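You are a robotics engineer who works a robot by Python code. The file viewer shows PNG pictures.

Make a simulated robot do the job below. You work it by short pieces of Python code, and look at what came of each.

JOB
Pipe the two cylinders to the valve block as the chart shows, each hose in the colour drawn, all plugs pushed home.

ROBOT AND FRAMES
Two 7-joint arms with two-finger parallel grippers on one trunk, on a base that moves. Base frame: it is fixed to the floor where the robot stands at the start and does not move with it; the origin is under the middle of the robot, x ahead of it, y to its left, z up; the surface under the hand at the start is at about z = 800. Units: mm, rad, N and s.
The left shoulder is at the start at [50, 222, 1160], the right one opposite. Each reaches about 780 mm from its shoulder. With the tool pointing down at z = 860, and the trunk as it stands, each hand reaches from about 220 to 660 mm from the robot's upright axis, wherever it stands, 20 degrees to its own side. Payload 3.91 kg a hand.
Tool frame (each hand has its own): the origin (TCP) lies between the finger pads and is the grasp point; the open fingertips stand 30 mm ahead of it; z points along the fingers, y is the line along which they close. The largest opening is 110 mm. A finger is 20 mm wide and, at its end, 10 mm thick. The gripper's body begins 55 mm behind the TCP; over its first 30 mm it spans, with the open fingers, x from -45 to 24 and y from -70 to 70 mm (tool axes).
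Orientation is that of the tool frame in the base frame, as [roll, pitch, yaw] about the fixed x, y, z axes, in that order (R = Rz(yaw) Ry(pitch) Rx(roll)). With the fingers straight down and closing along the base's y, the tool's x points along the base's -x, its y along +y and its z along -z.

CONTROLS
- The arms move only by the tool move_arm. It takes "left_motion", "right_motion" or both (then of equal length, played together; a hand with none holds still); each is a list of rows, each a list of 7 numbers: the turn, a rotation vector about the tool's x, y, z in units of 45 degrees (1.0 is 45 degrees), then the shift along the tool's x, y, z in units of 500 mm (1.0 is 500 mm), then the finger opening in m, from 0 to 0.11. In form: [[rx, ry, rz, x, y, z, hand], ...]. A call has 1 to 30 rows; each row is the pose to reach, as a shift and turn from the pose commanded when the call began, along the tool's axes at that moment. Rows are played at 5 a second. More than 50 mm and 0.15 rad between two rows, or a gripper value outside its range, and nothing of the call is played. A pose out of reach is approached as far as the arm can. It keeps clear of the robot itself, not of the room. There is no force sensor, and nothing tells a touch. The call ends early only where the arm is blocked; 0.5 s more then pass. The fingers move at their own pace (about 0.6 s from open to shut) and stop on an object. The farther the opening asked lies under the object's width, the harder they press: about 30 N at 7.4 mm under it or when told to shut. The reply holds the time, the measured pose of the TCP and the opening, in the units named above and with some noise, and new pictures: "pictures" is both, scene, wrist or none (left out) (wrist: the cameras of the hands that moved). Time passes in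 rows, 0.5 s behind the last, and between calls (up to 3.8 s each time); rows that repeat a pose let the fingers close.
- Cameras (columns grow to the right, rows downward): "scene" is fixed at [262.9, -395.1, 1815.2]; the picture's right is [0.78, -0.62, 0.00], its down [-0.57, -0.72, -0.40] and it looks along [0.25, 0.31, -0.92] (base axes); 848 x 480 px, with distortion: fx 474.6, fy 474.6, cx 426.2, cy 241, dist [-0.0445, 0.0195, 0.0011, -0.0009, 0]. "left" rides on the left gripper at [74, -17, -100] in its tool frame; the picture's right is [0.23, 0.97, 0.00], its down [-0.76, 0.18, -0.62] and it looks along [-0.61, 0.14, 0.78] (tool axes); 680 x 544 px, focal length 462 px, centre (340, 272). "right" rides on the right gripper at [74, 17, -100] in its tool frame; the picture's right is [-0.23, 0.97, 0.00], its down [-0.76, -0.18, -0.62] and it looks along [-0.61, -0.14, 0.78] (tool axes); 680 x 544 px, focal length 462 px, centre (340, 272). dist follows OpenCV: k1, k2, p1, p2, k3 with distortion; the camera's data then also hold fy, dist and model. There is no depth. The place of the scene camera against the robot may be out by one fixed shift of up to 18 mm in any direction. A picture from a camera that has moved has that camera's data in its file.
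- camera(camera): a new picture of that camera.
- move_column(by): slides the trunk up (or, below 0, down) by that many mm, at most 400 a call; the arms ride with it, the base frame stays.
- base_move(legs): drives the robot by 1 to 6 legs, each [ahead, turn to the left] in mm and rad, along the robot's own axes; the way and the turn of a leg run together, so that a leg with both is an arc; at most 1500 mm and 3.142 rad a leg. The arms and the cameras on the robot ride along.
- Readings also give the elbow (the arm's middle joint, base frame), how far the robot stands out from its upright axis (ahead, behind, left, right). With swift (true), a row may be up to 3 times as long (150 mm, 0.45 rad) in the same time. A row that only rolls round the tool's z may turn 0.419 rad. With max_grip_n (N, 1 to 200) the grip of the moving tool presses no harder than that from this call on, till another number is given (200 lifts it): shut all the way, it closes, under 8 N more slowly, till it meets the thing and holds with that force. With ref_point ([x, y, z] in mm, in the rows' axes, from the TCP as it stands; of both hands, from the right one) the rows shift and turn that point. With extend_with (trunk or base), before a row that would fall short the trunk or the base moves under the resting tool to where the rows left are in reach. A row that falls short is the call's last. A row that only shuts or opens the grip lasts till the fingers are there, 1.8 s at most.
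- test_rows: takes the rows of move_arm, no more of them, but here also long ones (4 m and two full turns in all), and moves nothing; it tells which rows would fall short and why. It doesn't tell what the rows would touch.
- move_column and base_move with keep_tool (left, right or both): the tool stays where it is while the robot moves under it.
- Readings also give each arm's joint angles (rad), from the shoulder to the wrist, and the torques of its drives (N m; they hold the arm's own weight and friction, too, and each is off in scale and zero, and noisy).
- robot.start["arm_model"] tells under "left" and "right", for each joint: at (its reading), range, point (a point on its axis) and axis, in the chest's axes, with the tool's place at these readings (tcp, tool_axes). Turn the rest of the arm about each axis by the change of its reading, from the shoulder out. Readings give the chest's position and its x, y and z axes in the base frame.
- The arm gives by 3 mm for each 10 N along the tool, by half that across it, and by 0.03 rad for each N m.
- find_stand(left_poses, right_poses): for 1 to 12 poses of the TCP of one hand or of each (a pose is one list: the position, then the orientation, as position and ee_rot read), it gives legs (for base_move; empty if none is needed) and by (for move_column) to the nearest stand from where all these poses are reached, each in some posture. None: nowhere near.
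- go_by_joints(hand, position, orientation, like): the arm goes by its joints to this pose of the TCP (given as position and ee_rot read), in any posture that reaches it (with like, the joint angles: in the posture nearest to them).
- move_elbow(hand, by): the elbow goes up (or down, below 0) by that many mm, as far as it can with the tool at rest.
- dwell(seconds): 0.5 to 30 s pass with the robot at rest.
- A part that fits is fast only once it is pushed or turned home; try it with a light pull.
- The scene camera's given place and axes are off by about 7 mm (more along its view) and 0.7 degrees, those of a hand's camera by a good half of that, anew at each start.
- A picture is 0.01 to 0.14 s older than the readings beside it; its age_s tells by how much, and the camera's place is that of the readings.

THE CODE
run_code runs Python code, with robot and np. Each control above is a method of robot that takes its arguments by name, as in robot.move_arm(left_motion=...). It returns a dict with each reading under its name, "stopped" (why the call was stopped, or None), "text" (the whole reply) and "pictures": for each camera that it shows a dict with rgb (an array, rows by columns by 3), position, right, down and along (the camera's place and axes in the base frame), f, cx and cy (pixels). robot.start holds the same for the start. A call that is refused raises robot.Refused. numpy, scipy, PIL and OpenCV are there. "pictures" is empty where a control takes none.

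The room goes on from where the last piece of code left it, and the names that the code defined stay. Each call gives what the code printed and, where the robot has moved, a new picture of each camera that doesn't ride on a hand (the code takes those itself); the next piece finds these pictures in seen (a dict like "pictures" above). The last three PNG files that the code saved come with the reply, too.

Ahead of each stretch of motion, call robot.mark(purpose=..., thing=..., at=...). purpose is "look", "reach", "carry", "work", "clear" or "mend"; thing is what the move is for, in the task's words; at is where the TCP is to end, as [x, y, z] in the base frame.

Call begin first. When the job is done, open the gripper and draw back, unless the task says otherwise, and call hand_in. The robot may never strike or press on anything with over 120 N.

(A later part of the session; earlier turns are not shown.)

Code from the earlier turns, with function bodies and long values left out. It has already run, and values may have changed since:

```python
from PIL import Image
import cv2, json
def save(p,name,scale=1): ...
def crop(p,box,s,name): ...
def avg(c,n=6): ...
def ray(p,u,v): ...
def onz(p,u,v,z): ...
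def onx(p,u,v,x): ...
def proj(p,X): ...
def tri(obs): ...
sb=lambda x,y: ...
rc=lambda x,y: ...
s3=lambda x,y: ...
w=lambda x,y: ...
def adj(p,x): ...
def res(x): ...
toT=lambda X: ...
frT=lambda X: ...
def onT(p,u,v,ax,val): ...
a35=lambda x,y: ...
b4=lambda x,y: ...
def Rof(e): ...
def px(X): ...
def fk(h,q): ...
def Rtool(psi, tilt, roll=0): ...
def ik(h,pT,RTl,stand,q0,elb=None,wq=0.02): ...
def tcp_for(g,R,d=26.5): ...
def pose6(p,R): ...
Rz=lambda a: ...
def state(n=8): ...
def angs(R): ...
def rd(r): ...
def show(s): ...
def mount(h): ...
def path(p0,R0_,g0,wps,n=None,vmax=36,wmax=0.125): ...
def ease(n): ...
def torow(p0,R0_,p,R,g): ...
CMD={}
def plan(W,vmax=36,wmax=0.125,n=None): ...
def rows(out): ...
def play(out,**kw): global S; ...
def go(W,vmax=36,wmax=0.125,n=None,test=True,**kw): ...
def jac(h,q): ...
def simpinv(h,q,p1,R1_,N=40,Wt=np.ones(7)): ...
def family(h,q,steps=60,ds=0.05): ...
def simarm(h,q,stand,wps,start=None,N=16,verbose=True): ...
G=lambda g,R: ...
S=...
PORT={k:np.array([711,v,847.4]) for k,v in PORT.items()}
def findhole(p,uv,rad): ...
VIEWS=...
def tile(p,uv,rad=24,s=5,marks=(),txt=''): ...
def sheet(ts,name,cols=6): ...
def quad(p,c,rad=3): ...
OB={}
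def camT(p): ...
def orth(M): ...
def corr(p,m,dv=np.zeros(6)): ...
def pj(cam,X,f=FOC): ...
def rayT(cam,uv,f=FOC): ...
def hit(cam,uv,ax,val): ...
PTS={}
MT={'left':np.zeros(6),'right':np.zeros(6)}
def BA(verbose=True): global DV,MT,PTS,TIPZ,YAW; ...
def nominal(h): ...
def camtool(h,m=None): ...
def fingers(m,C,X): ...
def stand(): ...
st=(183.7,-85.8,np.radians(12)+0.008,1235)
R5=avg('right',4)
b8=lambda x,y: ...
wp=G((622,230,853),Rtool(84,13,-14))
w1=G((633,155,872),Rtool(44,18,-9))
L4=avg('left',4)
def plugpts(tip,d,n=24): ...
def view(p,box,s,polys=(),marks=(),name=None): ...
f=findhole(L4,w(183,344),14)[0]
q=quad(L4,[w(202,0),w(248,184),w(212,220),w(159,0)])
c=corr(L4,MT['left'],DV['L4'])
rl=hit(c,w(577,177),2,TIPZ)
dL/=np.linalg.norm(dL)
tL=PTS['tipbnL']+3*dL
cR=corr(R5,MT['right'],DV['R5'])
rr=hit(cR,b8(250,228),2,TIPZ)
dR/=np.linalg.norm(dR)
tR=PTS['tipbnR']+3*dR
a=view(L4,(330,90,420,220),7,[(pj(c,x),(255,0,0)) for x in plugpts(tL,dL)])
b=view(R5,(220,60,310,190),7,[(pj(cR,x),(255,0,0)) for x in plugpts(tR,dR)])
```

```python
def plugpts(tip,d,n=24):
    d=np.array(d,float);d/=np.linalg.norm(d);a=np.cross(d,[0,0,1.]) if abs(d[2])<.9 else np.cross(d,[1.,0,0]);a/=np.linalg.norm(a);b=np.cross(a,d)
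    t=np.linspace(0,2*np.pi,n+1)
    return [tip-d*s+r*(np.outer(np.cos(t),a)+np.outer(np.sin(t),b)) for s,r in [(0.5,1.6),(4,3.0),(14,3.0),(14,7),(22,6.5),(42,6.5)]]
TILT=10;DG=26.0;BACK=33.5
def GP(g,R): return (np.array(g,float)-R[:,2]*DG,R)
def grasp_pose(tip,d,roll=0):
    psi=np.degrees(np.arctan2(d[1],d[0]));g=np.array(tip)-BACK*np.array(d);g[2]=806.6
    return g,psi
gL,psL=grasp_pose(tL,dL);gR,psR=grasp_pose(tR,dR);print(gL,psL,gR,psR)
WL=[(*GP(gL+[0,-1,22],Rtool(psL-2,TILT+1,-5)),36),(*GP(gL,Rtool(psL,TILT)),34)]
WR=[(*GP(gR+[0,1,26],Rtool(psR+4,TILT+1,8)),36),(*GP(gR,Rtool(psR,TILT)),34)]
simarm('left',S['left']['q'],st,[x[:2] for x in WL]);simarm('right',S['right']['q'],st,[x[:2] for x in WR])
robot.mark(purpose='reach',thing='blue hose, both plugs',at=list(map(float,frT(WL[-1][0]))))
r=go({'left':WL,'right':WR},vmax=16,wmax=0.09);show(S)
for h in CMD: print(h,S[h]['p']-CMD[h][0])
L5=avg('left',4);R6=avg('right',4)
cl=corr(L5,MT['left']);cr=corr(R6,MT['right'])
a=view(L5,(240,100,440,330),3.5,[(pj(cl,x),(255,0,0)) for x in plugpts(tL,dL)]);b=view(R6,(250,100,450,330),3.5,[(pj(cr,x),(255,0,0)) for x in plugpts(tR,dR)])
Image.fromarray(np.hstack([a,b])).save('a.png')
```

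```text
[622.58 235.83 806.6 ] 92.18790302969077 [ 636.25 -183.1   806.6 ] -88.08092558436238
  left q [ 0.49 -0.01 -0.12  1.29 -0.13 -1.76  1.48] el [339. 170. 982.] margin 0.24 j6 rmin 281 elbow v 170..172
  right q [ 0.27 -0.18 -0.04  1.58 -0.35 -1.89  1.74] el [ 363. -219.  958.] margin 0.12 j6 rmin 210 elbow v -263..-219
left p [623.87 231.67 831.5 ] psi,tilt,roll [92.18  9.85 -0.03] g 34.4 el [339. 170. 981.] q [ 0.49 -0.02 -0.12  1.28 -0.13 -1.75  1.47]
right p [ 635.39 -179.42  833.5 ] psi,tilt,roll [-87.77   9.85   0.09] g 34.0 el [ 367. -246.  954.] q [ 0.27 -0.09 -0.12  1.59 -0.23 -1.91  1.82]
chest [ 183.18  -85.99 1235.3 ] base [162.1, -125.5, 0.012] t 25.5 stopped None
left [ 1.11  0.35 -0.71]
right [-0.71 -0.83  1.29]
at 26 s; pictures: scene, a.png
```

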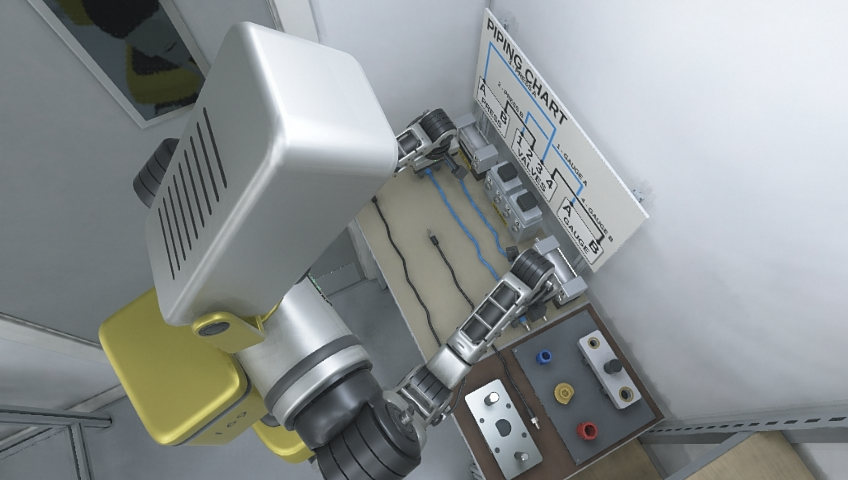

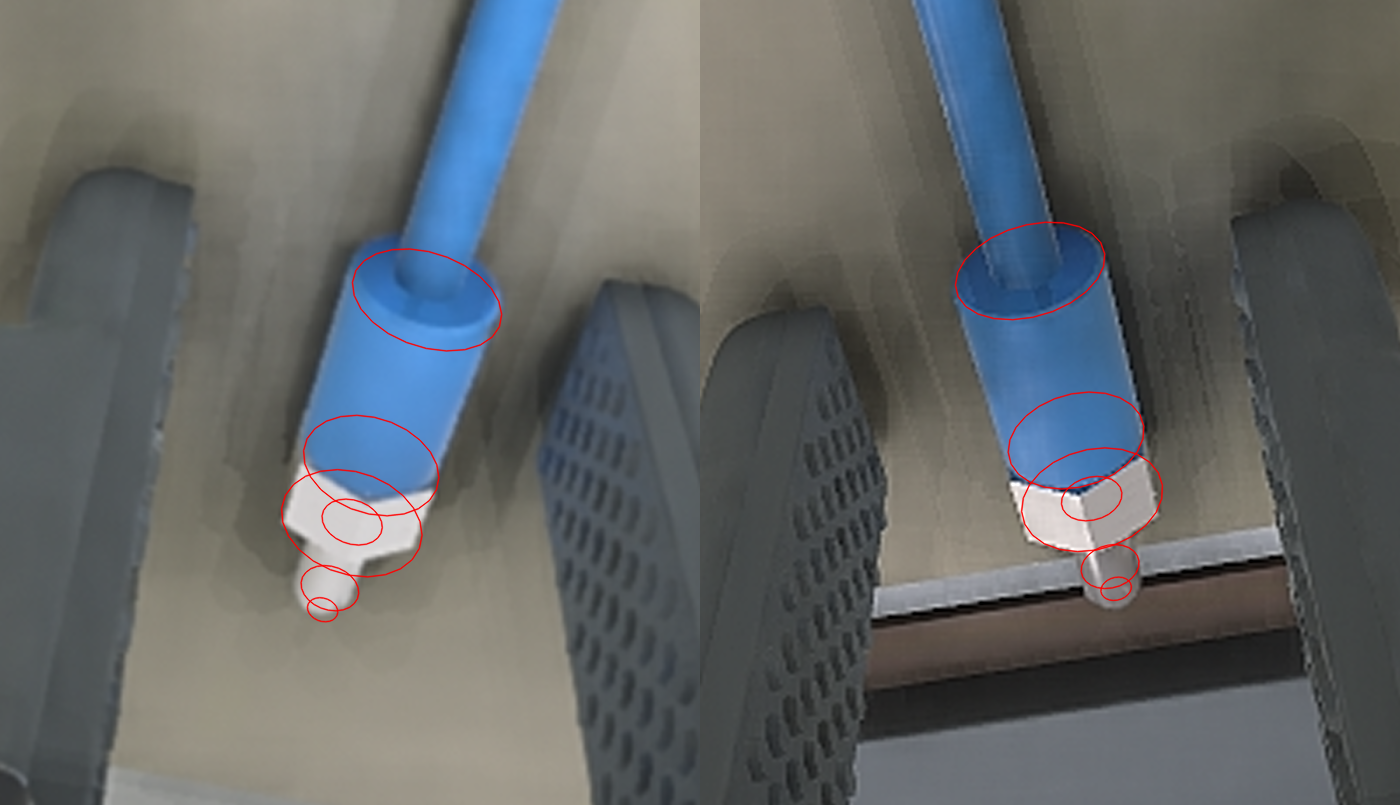

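```python
def hold(hs,g,n=1):
    return play({h:[(CMD[h][0],CMD[h][1],g)]*n for h in hs})
robot.mark(purpose='reach',thing='blue hose, both plugs',at=list(map(float,frT(CMD['left'][0]))))
r=hold(['left','right'],0);show(S)
L6=avg('left',4);R7=avg('right',4)
def nomplug(tilt=TILT):
    R=Rtool(0,tilt);d=R.T@np.array([1.,0,0]);return np.array([0,0,DG])+BACK*d,d
def showhand(h,p,tip,d,extra=(),s=4):
    c=camtool(h);box=(270,130,440,360) if h=='left' else (255,130,425,360)
    return view(p,box,s,[(pj(c,x),(255,0,0)) for x in plugpts(tip,d)]+list(extra))
tp,dp=nomplug()
Image.fromarray(np.hstack([showhand('left',L6,tp,dp),showhand('right',R7,tp,dp)])).save('a.png')
Image.fromarray(np.hstack([L6['rgb'],R7['rgb']])).save('b.png')
```

```text
left p [623.98 231.59 831.5 ] psi,tilt,roll [92.18  9.85 -0.03] g 12.9 el [339. 170. 981.] q [ 0.49 -0.02 -0.12  1.28 -0.13 -1.75  1.47]
right p [ 635.23 -179.65  833.5 ] psi,tilt,roll [-88.39   9.74   0.15] g 12.8 el [ 370. -241.  956.] q [ 0.27 -0.09 -0.12  1.59 -0.23 -1.92  1.83]
chest [ 183.2   -86.09 1235.3 ] base [162.1, -125.5, 0.012] t 26.1 stopped None
at 26 s; pictures: scene, a.png, b.png
```

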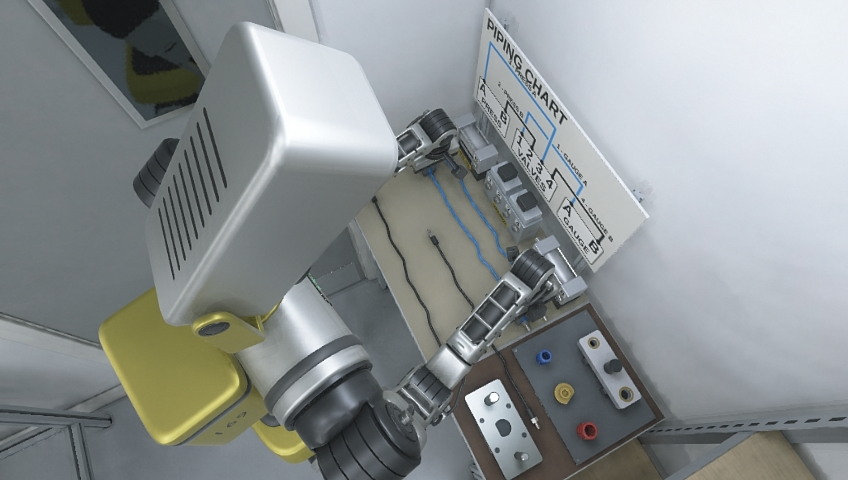

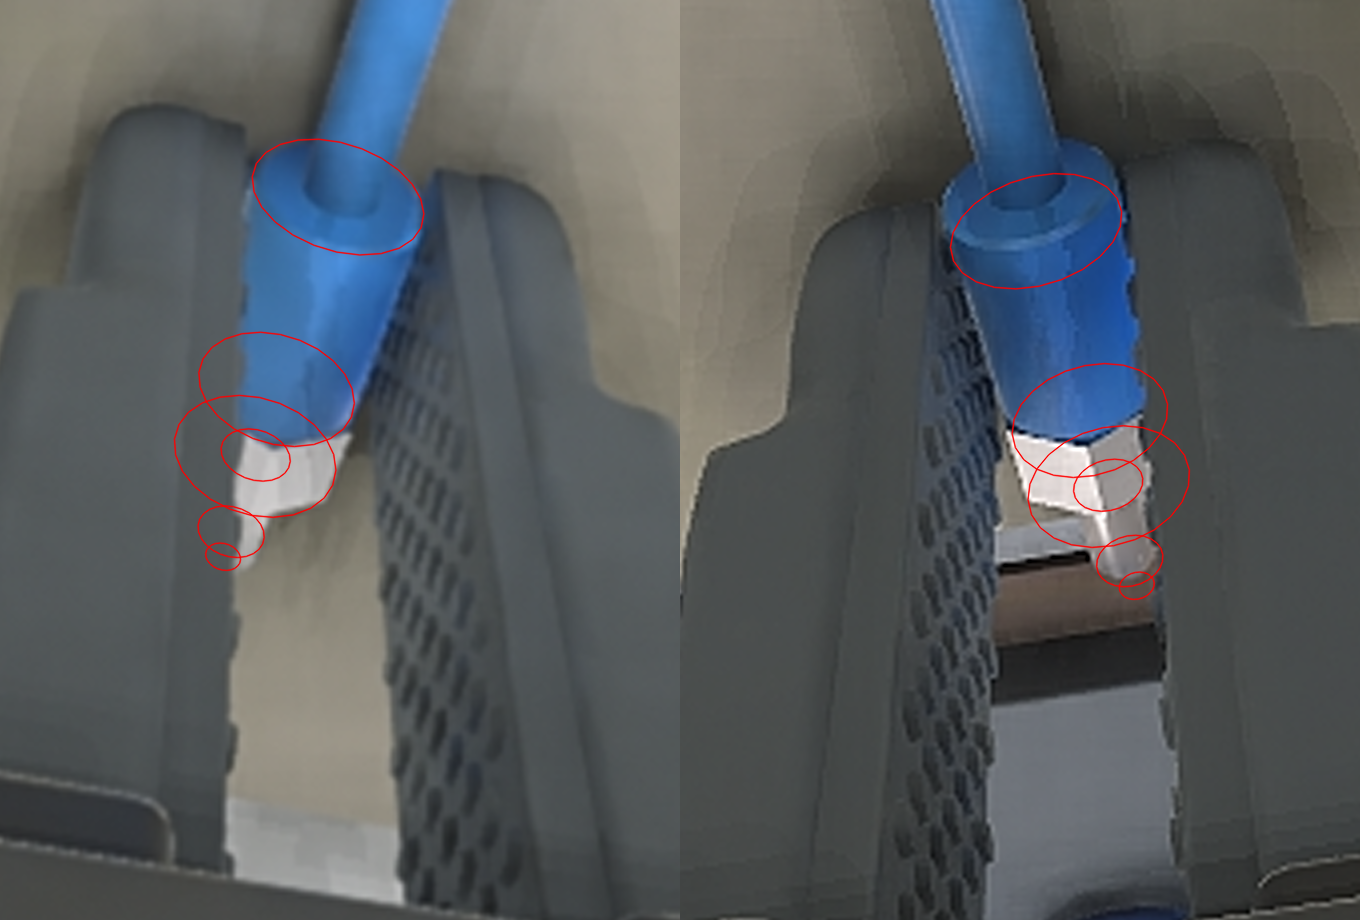

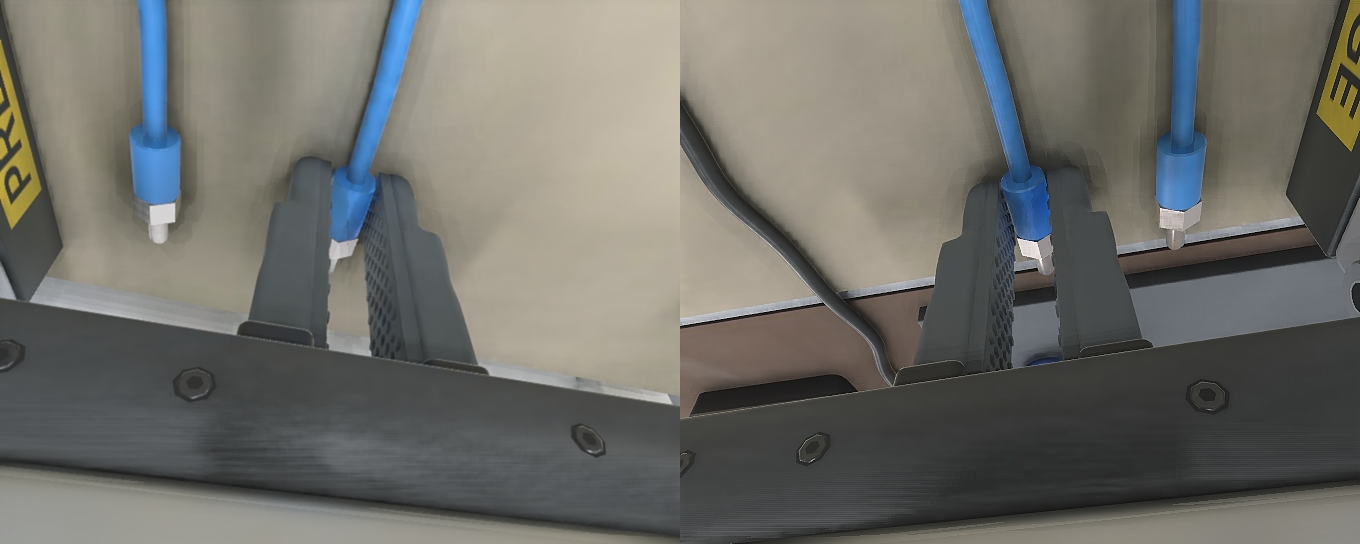

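```python
def pre(h,port,roll,gap=16,side=None,tilt=TILT):
    R=Rtool(0,tilt,roll);side=(6 if h=='left' else -5) if side is None else side
    g=PORT[port]-np.array([BACK+gap,0,0])-side*R[:,1]
    return GP(g,R)
WL=[GP((624,236,834),Rtool(72,15,-6)),GP((636,256,854),Rtool(30,17,4)),pre('left','PA',17)]
WR=[GP((634,-160,834),Rtool(-72,14,8)),GP((636,-50,858),Rtool(-30,17,12)),pre('right','3',8)]
for h,W in (('left',WL),('right',WR)):
    for k in (1,2,3): q=simarm(h,S[h]['q'],st,W[:k],N=10)
    simarm(h,q,st,[(W[-1][0]+[33,0,0],W[-1][1])])
out=plan({'left':[(*x,0) for x in WL],'right':[(*x,0) for x in WR]},vmax=30,wmax=0.11)
rear=lambda x:x[0]+x[1]@(tp-42*dp)
print(len(out['left']),[int(np.linalg.norm(rear(a)-rear(b))) for a,b in zip(out['left'],out['right'])])
print(robot.test_rows(**rows(out))['text'])
```

```text
left q [ 0.38  0.07 -0.21  1.54 -0.07 -1.72  1.22] el [307. 186. 967.] margin 0.26 j6 rmin 297 elbow v 170..186
  left q [ 0.46  0.26 -0.36  1.55  0.17 -1.7   0.6 ] el [312. 243. 985.] margin 0.26 j6 rmin 295 elbow v 171..243
  left q [ 0.62  0.32 -0.55  1.38  0.24 -1.66  0.15] el [ 342.  263. 1013.] margin 0.26 j6 rmin 295 elbow v 171..263
  left q [ 0.72  0.26 -0.56  1.18  0.23 -1.6   0.12] el [ 371.  250. 1029.] margin 0.35 j6 rmin 383 elbow v 250..262
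  right q [ 0.2  -0.05 -0.29  1.76 -0.27 -1.87  1.7 ] el [ 353. -255.  948.] margin 0.09 j6 rmin 239 elbow v -255..-243
  right q [ 0.29 -0.03 -0.56  1.75 -0.11 -1.74  1.3 ] el [ 375. -251.  955.] margin 0.10 j6 rmin 238 elbow v -259..-244
  right q [ 0.57 -0.13 -0.6   1.34  0.19 -1.66  0.87] el [ 438. -206.  997.] margin 0.10 j6 rmin 238 elbow v -258..-206
  right q [ 0.66 -0.14 -0.57  1.19  0.21 -1.6   0.83] el [ 458. -199. 1014.] margin 0.26 j2 rmin 283 elbow v -206..-199
18 [400, 396, 389, 381, 371, 359, 348, 336, 324, 312, 301, 289, 278, 267, 257, 246, 239, 236]
every row is in reach
at 26 s; pictures: scene
```

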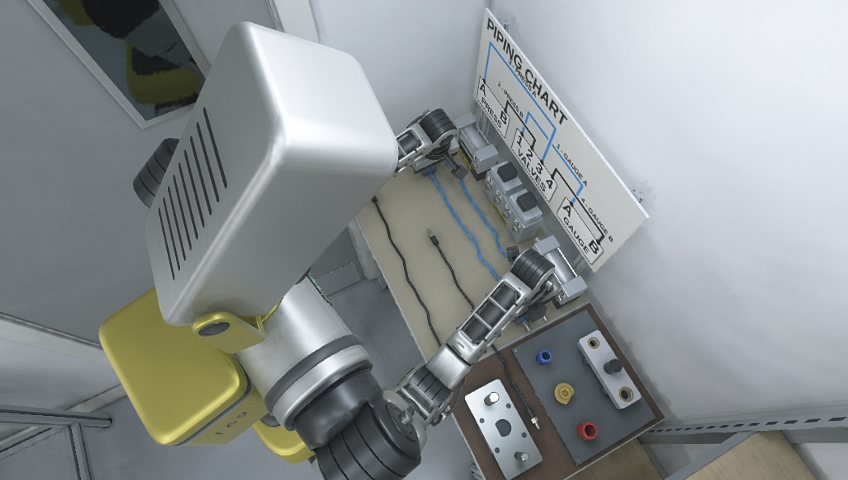

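```python
Rc=Rz(st[2]);cc=np.array([st[0],st[1],st[3]])
def swivel(h,q):
    p,R,pts=fk(h,q);s_,e_,w_=pts[1],pts[3],pts[5];a=(w_-s_)/np.linalg.norm(w_-s_);r_=(e_-s_)-a*((e_-s_)@a)
    dn=np.array([0,0,-1.])+a*a[2];dn/=np.linalg.norm(dn);o=np.cross(a,dn);o*=np.sign(o[1])*(1 if h=='left' else -1)
    return np.degrees(np.arctan2(r_@o,r_@dn)),np.linalg.norm(r_)
q0=S['left']['q'];print(swivel('left',q0))
for n,g,R in [('up',(622.6,236,830),Rtool(92,10,0)),('tilt0',(622.6,236,830),Rtool(92,2,0)),('yaw',(622.6,236,830),Rtool(104,10,0)),('roll+',(622.6,236,830),Rtool(92,10,6)),('roll-',(622.6,236,830),Rtool(92,10,-6)),('v+',(622.6,256,830),Rtool(92,10,0)),('v-',(622.6,206,830),Rtool(92,10,0)),('u+',(642.6,236,830),Rtool(92,10,0))]:
    print(n,end='');q=simarm('left',q0,st,[GP(g,R)],N=8);print('   swivel',swivel('left',q))
for qq in family('left',q0,7,0.15)[:9]:
    q=simarm('left',qq,st,WL,N=8,verbose=False);print(qq,(Rc@fk('left',qq)[2][3]+cc).round(),'%.0f'%swivel('left',qq)[0],'->',q,(Rc@fk('left',q)[2][3]+cc).round())
```

```text
(np.float64(2.5505112948996387), np.float64(158.6083155350039))
up  left q [ 0.5  -0.01 -0.12  1.35 -0.14 -1.83  1.46] el [343. 170. 984.] margin 0.18 j6 rmin 299 elbow v 169..170
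   swivel (np.float64(2.70856719092096), np.float64(166.7495951378726))
tilt0  left q [ 0.52 -0.01 -0.03  1.33 -0.03 -1.84  1.41] el [346. 175. 986.] margin 0.16 j6 rmin 300 elbow v 170..175
   swivel (np.float64(0.5601457359325213), np.float64(165.12052658581018))
yaw  left q [ 0.53 -0.05 -0.07  1.3  -0.19 -1.85  1.63] el [351. 162. 988.] margin 0.16 j6 rmin 298 elbow v 162..168
   swivel (np.float64(-0.5730010414866628), np.float64(161.41226953453898))
roll+  left q [ 0.58 -0.02 -0.12  1.21 -0.14 -1.88  1.45] el [362. 172. 997.] margin 0.12 j6 rmin 301 elbow v 169..172
   swivel (np.float64(2.97574940510342), np.float64(150.56307647067297))
roll-  left q [ 0.43 -0.01 -0.11  1.46 -0.13 -1.76  1.47] el [323. 168. 972.] margin 0.24 j6 rmin 290 elbow v 168..169
   swivel (np.float64(2.4710955410303015), np.float64(180.1928366088974))
v+  left q [ 0.51  0.02 -0.09  1.33 -0.12 -1.82  1.43] el [343. 181. 986.] margin 0.19 j6 rmin 300 elbow v 171..181
   swivel (np.float64(3.8578791351042687), np.float64(164.7433487953845))
v-  left q [ 0.49 -0.06 -0.15  1.36 -0.17 -1.84  1.51] el [342. 154. 982.] margin 0.16 j6 rmin 288 elbow v 154..167
   swivel (np.float64(0.9332346541659737), np.float64(168.6067228709574))
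u+  left q [ 0.57 -0.03 -0.12  1.23 -0.14 -1.79  1.47] el [360. 170. 996.] margin 0.22 j6 rmin 300 elbow v 169..170
   swivel (np.float64(2.564184106520038), np.float64(152.69157721851434))
[ 0.56 -0.42  0.49  1.28 -0.74 -1.57  1.09] [ 367.   66. 1012.] -38 -> [ 0.51 -0.14  0.07  1.38 -0.4  -1.62 -0.33] [351. 139. 987.]
[ 0.54 -0.37  0.39  1.28 -0.66 -1.61  1.13] [ 362.   79. 1003.] -32 -> [ 0.51 -0.06 -0.03  1.38 -0.29 -1.65 -0.26] [347. 160. 985.]
[ 0.52 -0.31  0.3   1.28 -0.58 -1.64  1.18] [356.  92. 996.] -27 -> [ 0.52  0.02 -0.12  1.38 -0.19 -1.67 -0.18] [344. 180. 986.]
[ 0.5  -0.25  0.22  1.28 -0.49 -1.67  1.24] [352. 107. 991.] -21 -> [ 0.53  0.09 -0.21  1.38 -0.1  -1.68 -0.11] [342. 200. 988.]
[ 0.49 -0.19  0.13  1.28 -0.41 -1.7   1.29] [348. 122. 986.] -15 -> [ 0.54  0.16 -0.3   1.38 -0.01 -1.69 -0.04] [341. 218. 993.]
[ 0.48 -0.14  0.05  1.28 -0.32 -1.72  1.35] [344. 137. 983.] -9 -> [ 0.57  0.22 -0.38  1.38  0.08 -1.68  0.03] [341. 234. 998.]
[ 0.48 -0.08 -0.03  1.28 -0.23 -1.74  1.41] [341. 153. 981.] -3 -> [ 0.59  0.27 -0.47  1.38  0.16 -1.68  0.09] [ 341.  249. 1005.]
[ 0.49 -0.02 -0.12  1.28 -0.13 -1.75  1.47] [339. 169. 981.] 3 -> [ 0.62  0.32 -0.55  1.38  0.24 -1.66  0.15] [ 342.  263. 1013.]
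[ 0.5   0.04 -0.2   1.28 -0.04 -1.76  1.53] [338. 185. 983.] 8 -> [ 0.65  0.37 -0.62  1.38  0.31 -1.65  0.21] [ 344.  275. 1021.]
at 26 s; pictures: none, as the robot has not moved
```

```python
def toswivel(h,q,a):
    return min(family(h,q,25,0.05),key=lambda qq:abs(swivel(h,qq)[0]-a))
def elv(h,q): return (Rc@fk(h,q)[2][3]+cc).round()
for g1,a1 in [((640,215,845),(50,14,0)),((645,195,845),(40,14,0)),((645,175,845),(30,14,0)),((648,150,845),(15,14,0))]:
    q=simarm('left',q0,st,[GP((626,228,828),Rtool(80,13,-4)),GP(g1,Rtool(*a1))],N=6);q1=toswivel('left',q,3);print('     lowered',elv('left',q1))
    simarm('left',q1,st,[pre('left','PA',17)],N=8);simarm('left',q1,st,[pre('left','PA',26)],N=8)
```

```text
left q [ 0.48  0.1  -0.31  1.48  0.04 -1.76  0.92] el [329. 198. 980.] margin 0.25 j6 rmin 294 elbow v 170..198
     lowered [329. 162. 975.]
  left q [ 0.56  0.21 -0.37  1.38  0.07 -1.68  0.02] el [341. 232. 997.] margin 0.25 j6 rmin 299 elbow v 173..232
  left q [ 0.56  0.2  -0.47  1.37 -0.06 -1.69  0.08] el [342. 228. 997.] margin 0.23 j6 rmin 300 elbow v 173..228
  left q [ 0.48  0.11 -0.36  1.49  0.08 -1.73  0.81] el [329. 199. 980.] margin 0.25 j6 rmin 294 elbow v 170..199
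     lowered [328. 156. 974.]
  left q [ 0.56  0.19 -0.35  1.38  0.04 -1.69  0.  ] el [341. 228. 996.] margin 0.26 j6 rmin 294 elbow v 168..228
  left q [ 0.56  0.18 -0.45  1.37 -0.09 -1.69  0.06] el [341. 223. 995.] margin 0.25 j6 rmin 294 elbow v 167..223
  left q [ 0.47  0.12 -0.41  1.52  0.13 -1.72  0.69] el [326. 201. 979.] margin 0.25 j6 rmin 294 elbow v 171..201
     lowered [323. 151. 971.]
  left q [ 0.55  0.17 -0.33  1.38  0.02 -1.69 -0.01] el [341. 223. 994.] margin 0.27 j6 rmin 287 elbow v 162..223
  left q [ 0.55  0.17 -0.43  1.37 -0.11 -1.68  0.04] el [341. 219. 993.] margin 0.26 j6 rmin 288 elbow v 162..219
  left q [ 0.48  0.13 -0.47  1.53  0.22 -1.68  0.51] el [327. 205. 981.] margin 0.25 j6 rmin 295 elbow v 171..205
     lowered [322. 149. 970.]
  left q [ 0.54  0.16 -0.3   1.38 -0.01 -1.69 -0.03] el [341. 218. 993.] margin 0.28 j6 rmin 284 elbow v 159..218
  left q [ 0.54  0.15 -0.4   1.37 -0.14 -1.68  0.02] el [341. 214. 991.] margin 0.28 j6 rmin 284 elbow v 159..214
at 26 s; pictures: none, as the robot has not moved
```

```python
WL1=[GP((625,230,828),Rtool(80,13,-4)),GP((640,218,845),Rtool(52,14,0))]
WR1=[GP((635,-165,830),Rtool(-76,14,8)),GP((636,-70,855),Rtool(-38,17,12))]
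q=simarm('left',q0,st,WL1,N=6);q1=toswivel('left',q,3)
WL2=[GP((652,238,853),Rtool(17,12,11))];q=simarm('left',q1,st,WL2,N=6);q1=toswivel('left',q,3);simarm('left',q1,st,[pre('left','PA',20)],N=6)
robot.mark(purpose='carry',thing='blue hose to PRESS A and valve port 3',at=list(map(float,frT(pre('left','PA',20)[0]))))
r=go({'left':[(*x,0) for x in WL1],'right':[(*x,0) for x in WR1]},vmax=26,wmax=0.11);show(S)
print(swivel('left',S['left']['q']))
L7=avg('left',4);R8=avg('right',4)
Image.fromarray(np.hstack([showhand('left',L7,tp,dp),showhand('right',R8,tp,dp)])).save('a.png')
Image.fromarray(np.hstack([L7['rgb'],R8['rgb']])).save('b.png')
```

```text
left q [ 0.48  0.1  -0.31  1.47  0.03 -1.76  0.95] el [330. 198. 980.] margin 0.25 j6 rmin 294 elbow v 170..198
  left q [ 0.53  0.11 -0.31  1.41  0.   -1.75  0.29] el [342. 204. 989.] margin 0.24 j6 rmin 297 elbow v 171..204
  left q [ 0.52  0.09 -0.25  1.38 -0.14 -1.68 -0.09] el [341. 198. 987.] margin 0.27 j6 rmin 306 elbow v 175..198
left p [636.24 211.91 868.7 ] psi,tilt,roll [52.29 13.87 -0.31] g 12.9 el [330. 199. 982.] q [ 0.48  0.1  -0.31  1.47  0.04 -1.76  0.96]
right p [626.35 -71.03 881.4 ] psi,tilt,roll [-37.93  16.95  12.16] g 12.8 el [ 367. -251.  952.] q [ 0.26 -0.03 -0.52  1.78 -0.16 -1.76  1.39]
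chest [ 183.38  -85.95 1234.9 ] base [162.1, -125.5, 0.012] t 28.8 stopped None
(np.float64(14.45747777653605), np.float64(181.41021767691498))
at 29 s; pictures: scene, a.png, b.png
```

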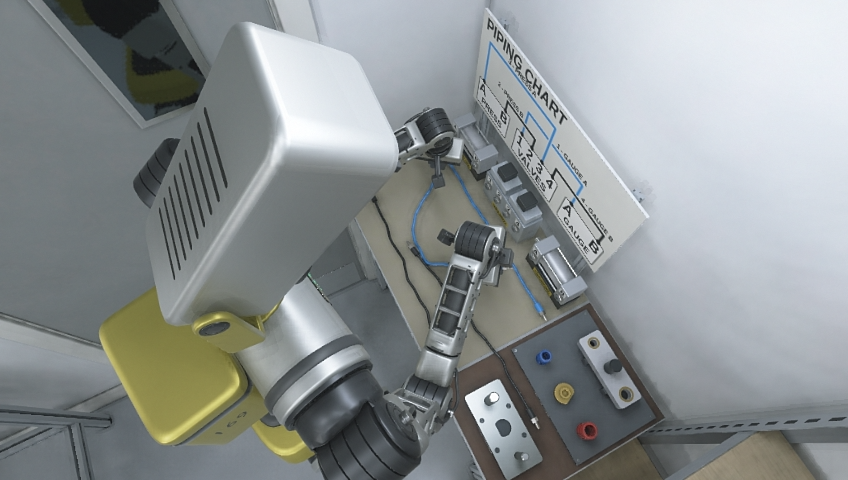

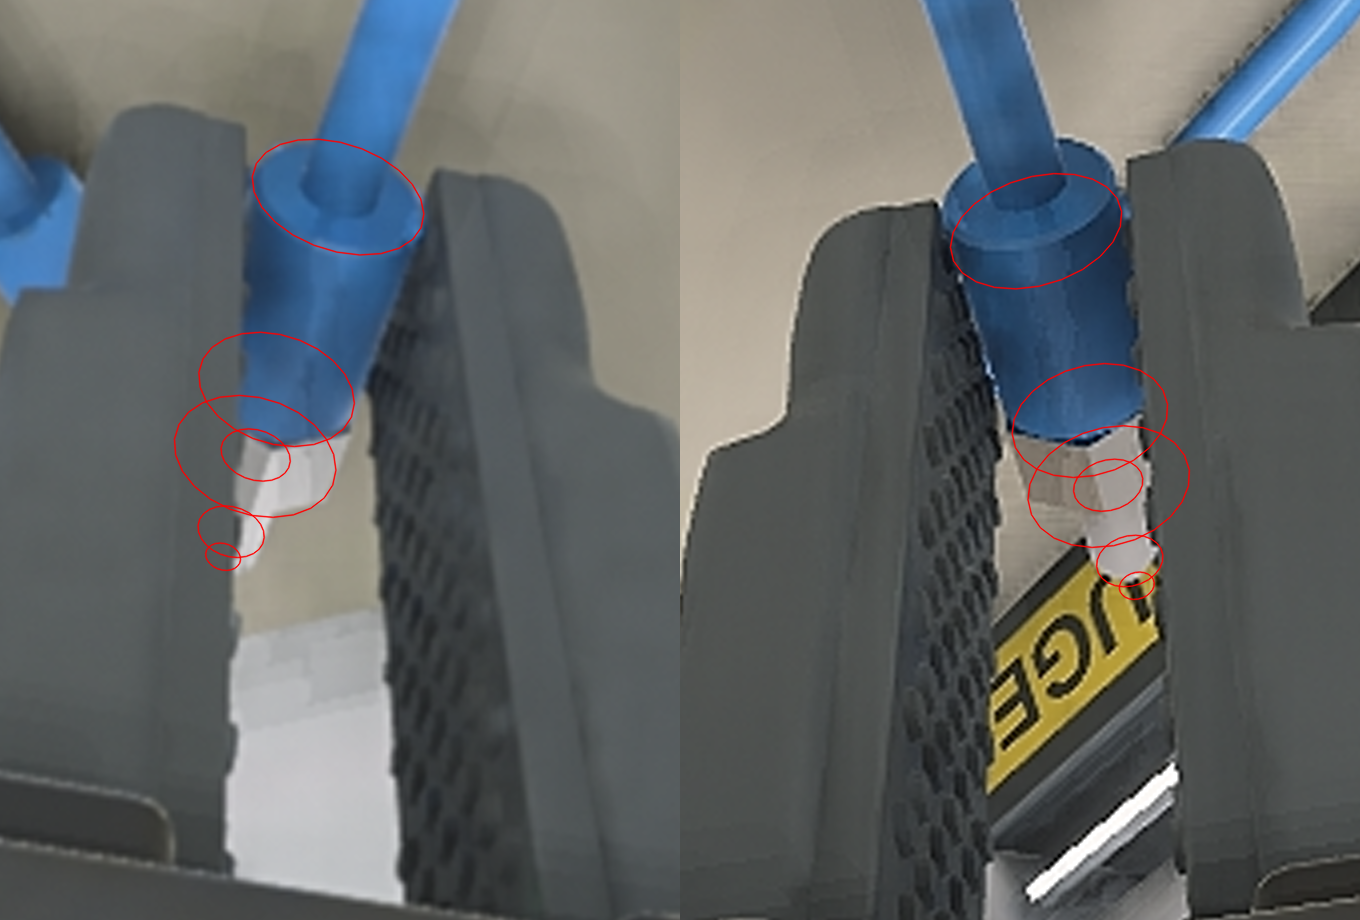

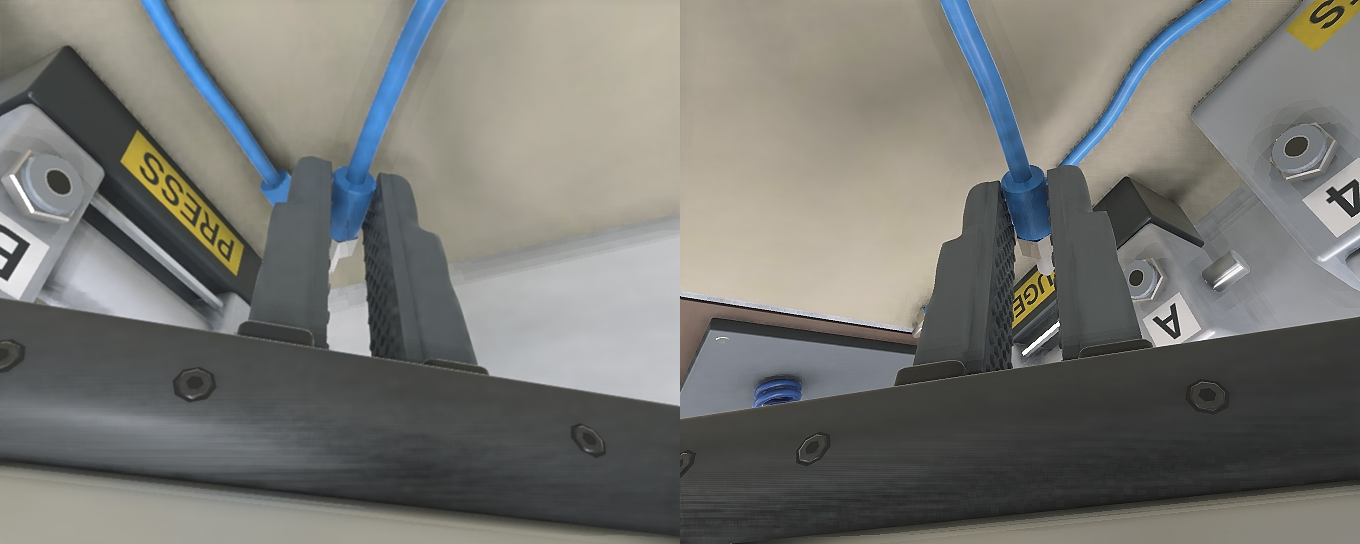

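```python
r=robot.move_elbow(hand='left',by=-10);S=show(rd(r));print(swivel('left',S['left']['q']))
print(S['left']['p']-CMD['left'][0])
q=simarm('left',S['left']['q'],st,WL2,N=6)
```

```text
left p [636.54 211.98 868.7 ] psi,tilt,roll [52.34 13.98 -0.37] g 12.9 el [332. 170. 978.] q [ 0.45 -0.01 -0.18  1.47 -0.11 -1.75  0.84]
right p [626.54 -71.4  881.4 ] psi,tilt,roll [-37.95  17.    12.05] g 12.8 el [ 367. -251.  952.] q [ 0.26 -0.03 -0.52  1.78 -0.16 -1.76  1.39]
chest [ 183.4   -86.05 1235.4 ] base [162.1, -125.5, 0.012] t 29.7 stopped None
(np.float64(4.59887632514363), np.float64(181.18092362555504))
[ 0.41 -1.07 -1.53]
  left q [ 0.54  0.13 -0.34  1.41  0.04 -1.75  0.32] el [342. 211. 991.] margin 0.24 j6 rmin 303 elbow v 178..211
at 30 s; pictures: scene
```

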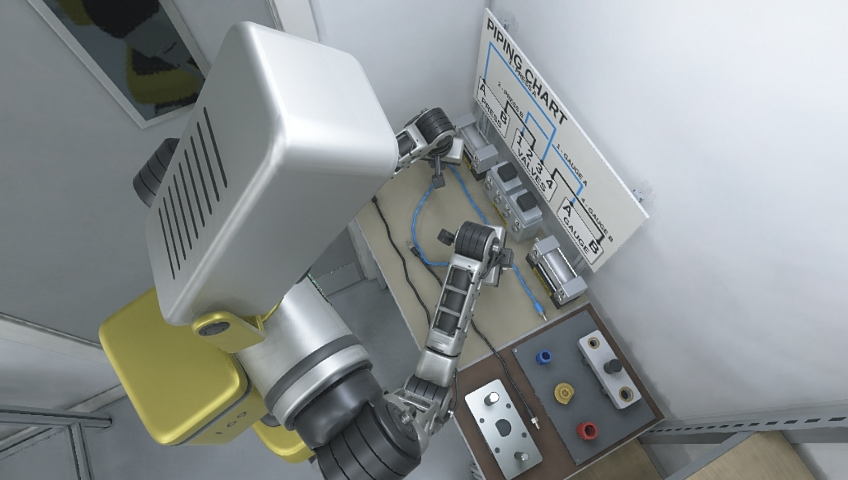

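```python
WL2=[GP((652,228,853),Rtool(20,12,14))];q=simarm('left',S['left']['q'],st,WL2,N=6);q1=toswivel('left',q,4.5);simarm('left',q1,st,[pre('left','PA',22)],N=6)
r=go({'left':[(*x,0) for x in WL2],'right':[(*pre('right','3',8),0)]},vmax=26,wmax=0.11);show(S)
L8=avg('left',4)
r=robot.move_elbow(hand='left',by=-12);S=show(rd(r));print(swivel('left',S['left']['q']))
q=simarm('left',S['left']['q'],st,[pre('left','PA',22)],N=6)
if elv('left',q)[1]<209:
    r=go({'left':[(*pre('left','PA',22),0)]},vmax=22,wmax=0.1);show(S)
L9=avg('left',5);R9=avg('right',5)
Image.fromarray(np.hstack([showhand('left',L9,tp,dp),showhand('right',R9,tp,dp)])).save('a.png')
Image.fromarray(np.vstack([np.hstack([L9['rgb'],R9['rgb']]),np.hstack([L8['rgb'],R8['rgb']])])).save('b.png')
```

```text
left q [ 0.56  0.1  -0.38  1.38 -0.03 -1.78  0.39] el [348. 200. 993.] margin 0.22 j6 rmin 302 elbow v 176..200
  left q [ 0.52  0.09 -0.27  1.37 -0.17 -1.67 -0.07] el [341. 199. 987.] margin 0.26 j6 rmin 303 elbow v 169..199
left p [648.   221.06 876.3 ] psi,tilt,roll [20.35 11.81 13.9 ] g 12.9 el [348. 199. 992.] q [ 0.55  0.1  -0.37  1.38 -0.04 -1.78  0.39]
right p [653.86  29.49 880.6 ] psi,tilt,roll [0.03 9.9  8.11] g 12.8 el [ 438. -208.  995.] q [ 0.56 -0.13 -0.61  1.35  0.18 -1.67  0.87]
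chest [ 183.48  -85.93 1235.1 ] base [162.1, -125.5, 0.012] t 32.2 stopped None
left p [648.06 220.76 876.3 ] psi,tilt,roll [20.35 11.81 13.9 ] g 12.9 el [348. 199. 992.] q [ 0.55  0.1  -0.37  1.38 -0.04 -1.78  0.39]
right p [653.97  29.92 880.1 ] psi,tilt,roll [-0.05  9.78  8.11] g 12.8 el [ 437. -207.  994.] q [ 0.56 -0.13 -0.61  1.35  0.18 -1.66  0.88]
chest [ 183.48  -85.93 1235.1 ] base [162.1, -125.5, 0.012] t 33.0 stopped None
(np.float64(16.73511309504667), np.float64(170.5024563069909))
  left q [ 0.57  0.22 -0.46  1.37  0.03 -1.69  0.08] el [342. 236. 999.] margin 0.24 j6 rmin 336 elbow v 207..236
at 33 s; pictures: scene, a.png, b.png
```

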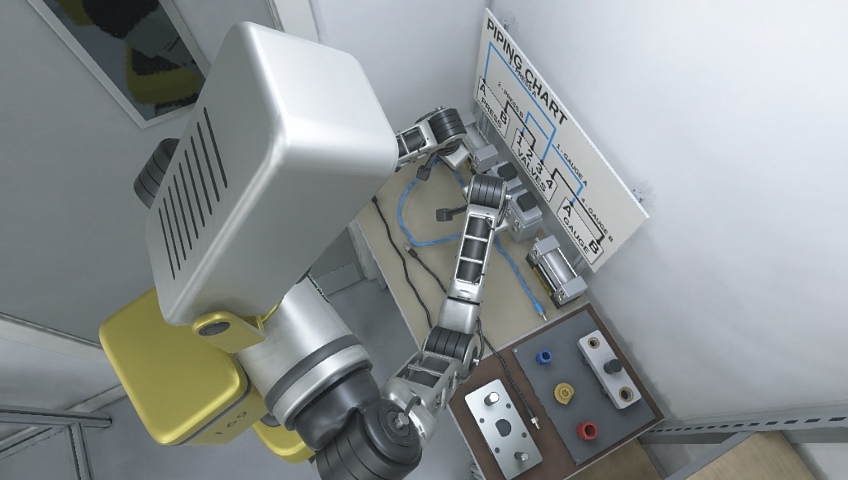

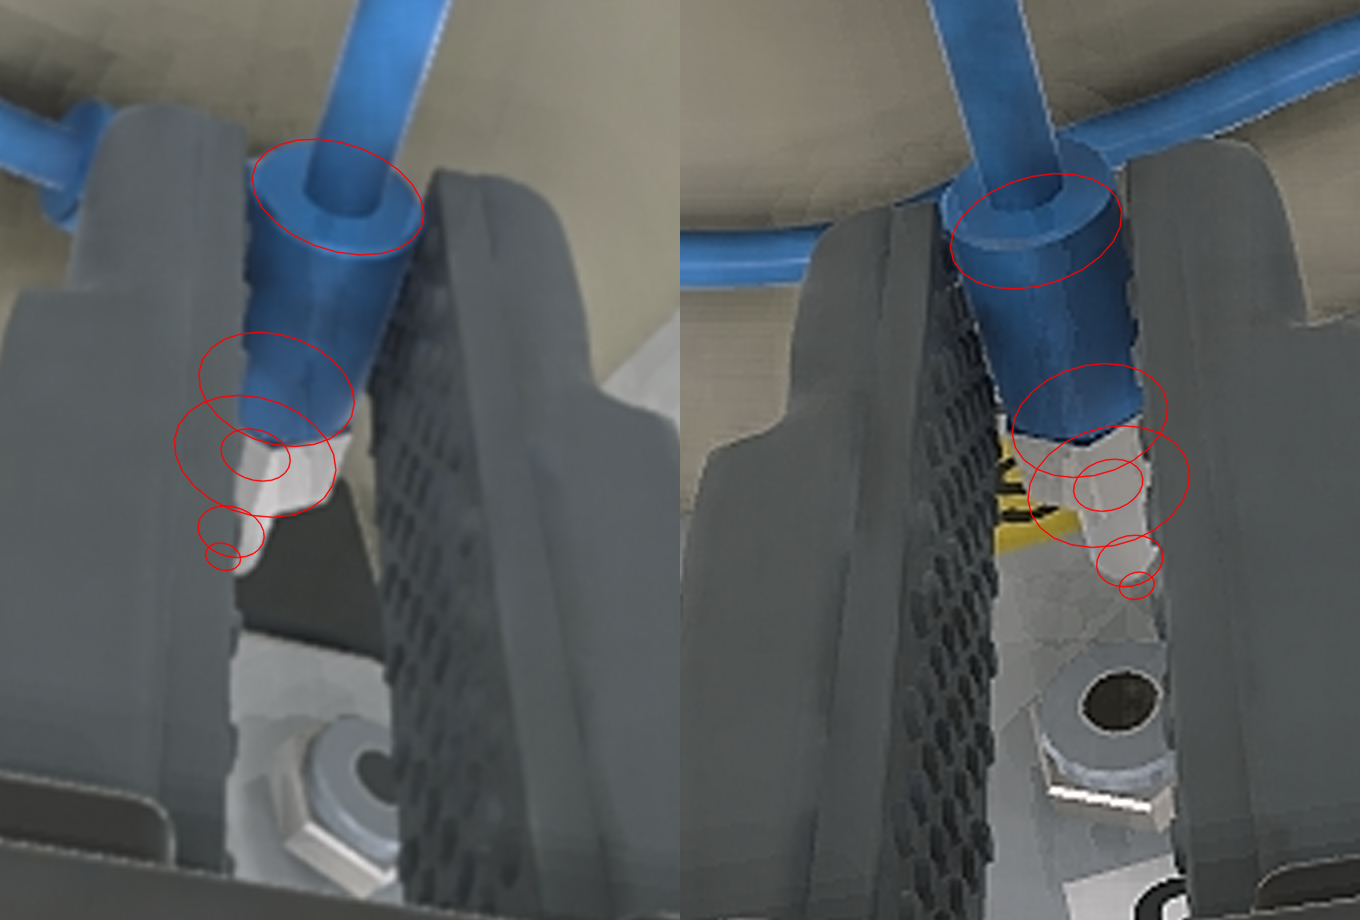

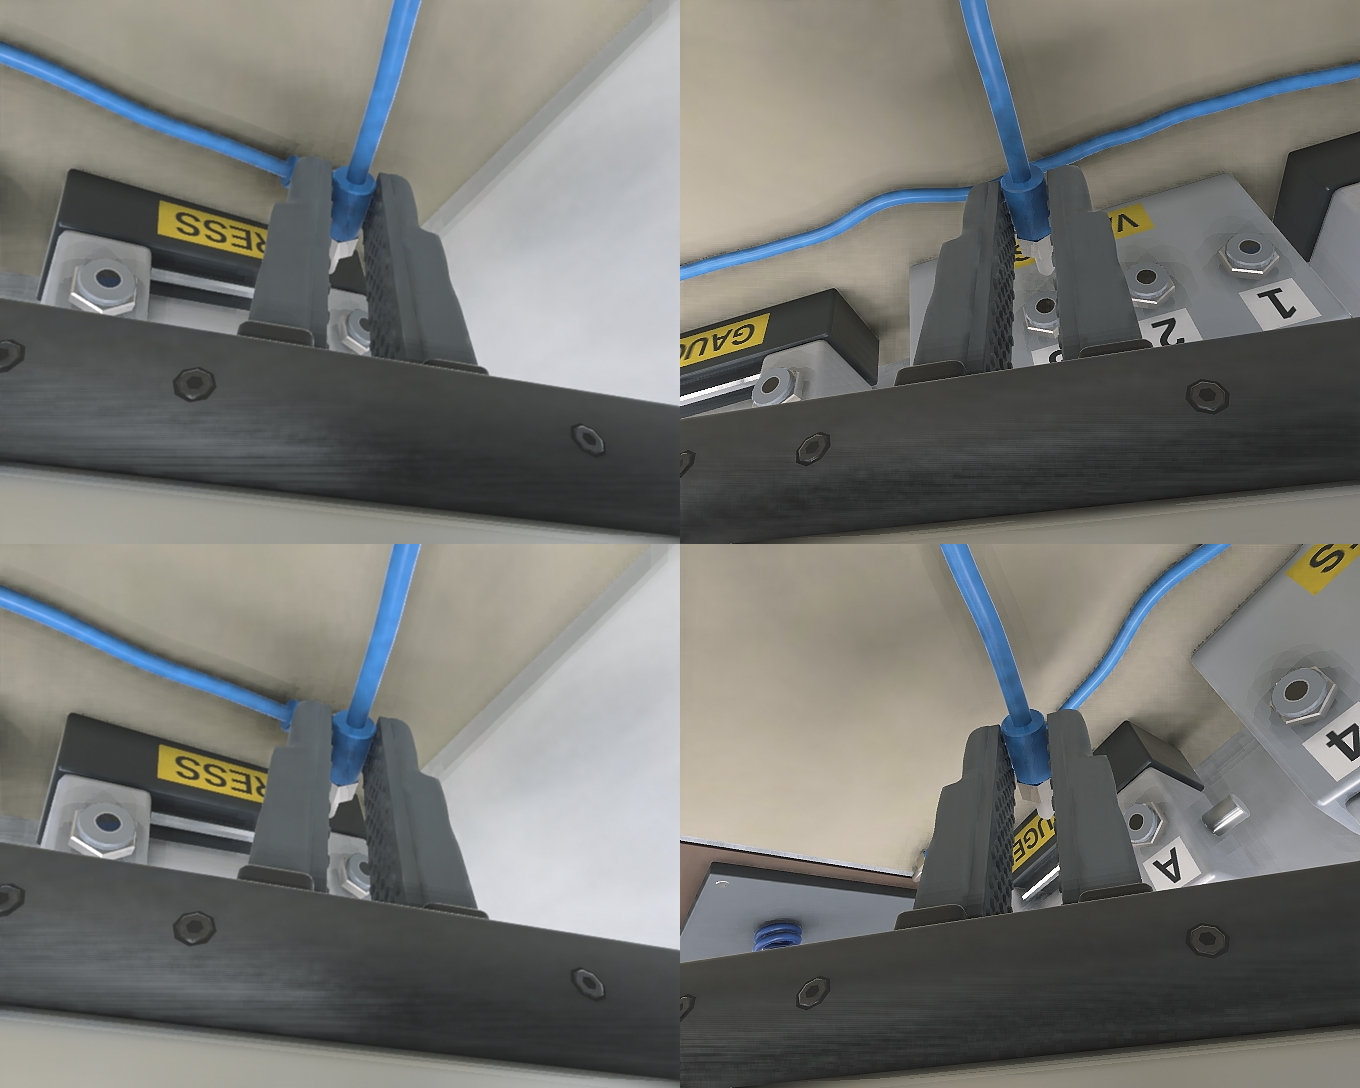

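```python
print(r['text'].splitlines()[-3:],r['stopped'])
def addports(vn,h,p,keys,rad=None):
    VIEWS[vn]=(h,p);c=corr(p,MT[h]);ts=[]
    for k in keys:
        uv=pj(c,PORT[k]);d=(PORT[k]-c[0])@c[1][:,2];rr=rad or 7*461/d
        f=findhole(p,uv,rr)[0];f=findhole(p,f,rr)[0];OB[vn,k]=(f,.35);ts.append(tile(p,f,20,5,[(f,(255,0,0)),(uv,(0,255,0))],vn+' '+k))
    return ts
ts=addports('R8','right',R8,['4','GA'])+addports('R9','right',R9,['3','2','1','GA'])+addports('L7','left',L7,['PB'])+addports('L8','left',L8,['PB'])
q=quad(L7,[(139,130),(243,245),(237,277),(120,162)])
for i in range(4): OB['L7','labP%d'%i]=(q[i],.7)
PTS['labP1']=np.array([717,260,805.])
q=quad(L8,[(159,200),(272,210),(268,246),(158,235)]);OB['L8','labP0']=(q[0],.7);OB['L8','labP3']=(q[3],.7)
sheet(ts,'a.png',4);BA()
view(R9,(310,150,410,340),7,name='b.png');view(L9,(300,150,400,340),7,name='c.png')
```

```text
['stands out: [555.0, 293.0, 304.0, 293.0]', 'chest position: [161.6, -122.2, 1235.1]', 'chest axes: [[1.0, 0.0084, 0.0], [-0.0084, 1.0, 0.0], [0.0, 0.0, 1.0]]'] None
cost 34.71304306024548 n 152
left [-2.51  1.65  3.88] [-0.37 -0.03 -0.25] sd [0.45 0.55 0.64] [0.15 0.16 0.08]
right [-1.7   0.29  3.27] [ 0.07 -0.49 -0.09] sd [0.28 0.46 0.62] [0.11 0.09 0.06]
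port u 708.36 slope -0.0004 z 855.32 tipz 806.85 sd [0.62 0.   0.85 1.04]
{'1': [708.3, 108.9, 855.3], '2': [708.3, 68.8, 855.3], '3': [708.4, 28.8, 855.3], '4': [708.4, -11.3, 855.3], 'GA': [708.4, -85.8, 855.3], 'GB': [708.4, -188.0, 855.3], 'PA': [708.3, 274.7, 855.3], 'PB': [708.3, 172.7, 855.3], 'fin': [9.8, 1.0, 29.6], 'tipbfL': [681.3, 267.9, 806.8], 'tipbfR': [680.9, -212.0, 807.1], 'tipbnL': [621.2, 265.4, 806.8], 'tipbnR': [636.9, -213.7, 806.9], 'tipkmL': [552.1, 90.3, 806.8], 'tipkmR': [550.9, -389.9, 806.8], 'tipknL': [474.2, 254.9, 806.8], 'tipknR': [449.3, -224.1, 806.9]}
{'L0': [0.4, -0.3, 0.4], 'L1': [0.5, -0.1, 0.4], 'L2': [-0.5, -0.4, 1.0], 'L3': [-0.9, 0.7, 1.1], 'L4': [-0.5, -0.6, -0.2], 'L7': [0.1, 0.6, 0.6], 'L8': [-0.3, 0.5, 0.3], 'R0': [0.7, -0.4, 0.5], 'R1': [-0.1, -0.0, 0.0], 'R2': [0.1, -0.1, -1.2], 'R5': [-0.4, -0.2, -0.6], 'R8': [0.4, 0.7, -0.9], 'R9': [0.6, -0.2, -1.9]}
big [(('L8', 'labP3'), [0.3, -2.6])]
at 33 s; pictures: a.png, b.png, c.png
```

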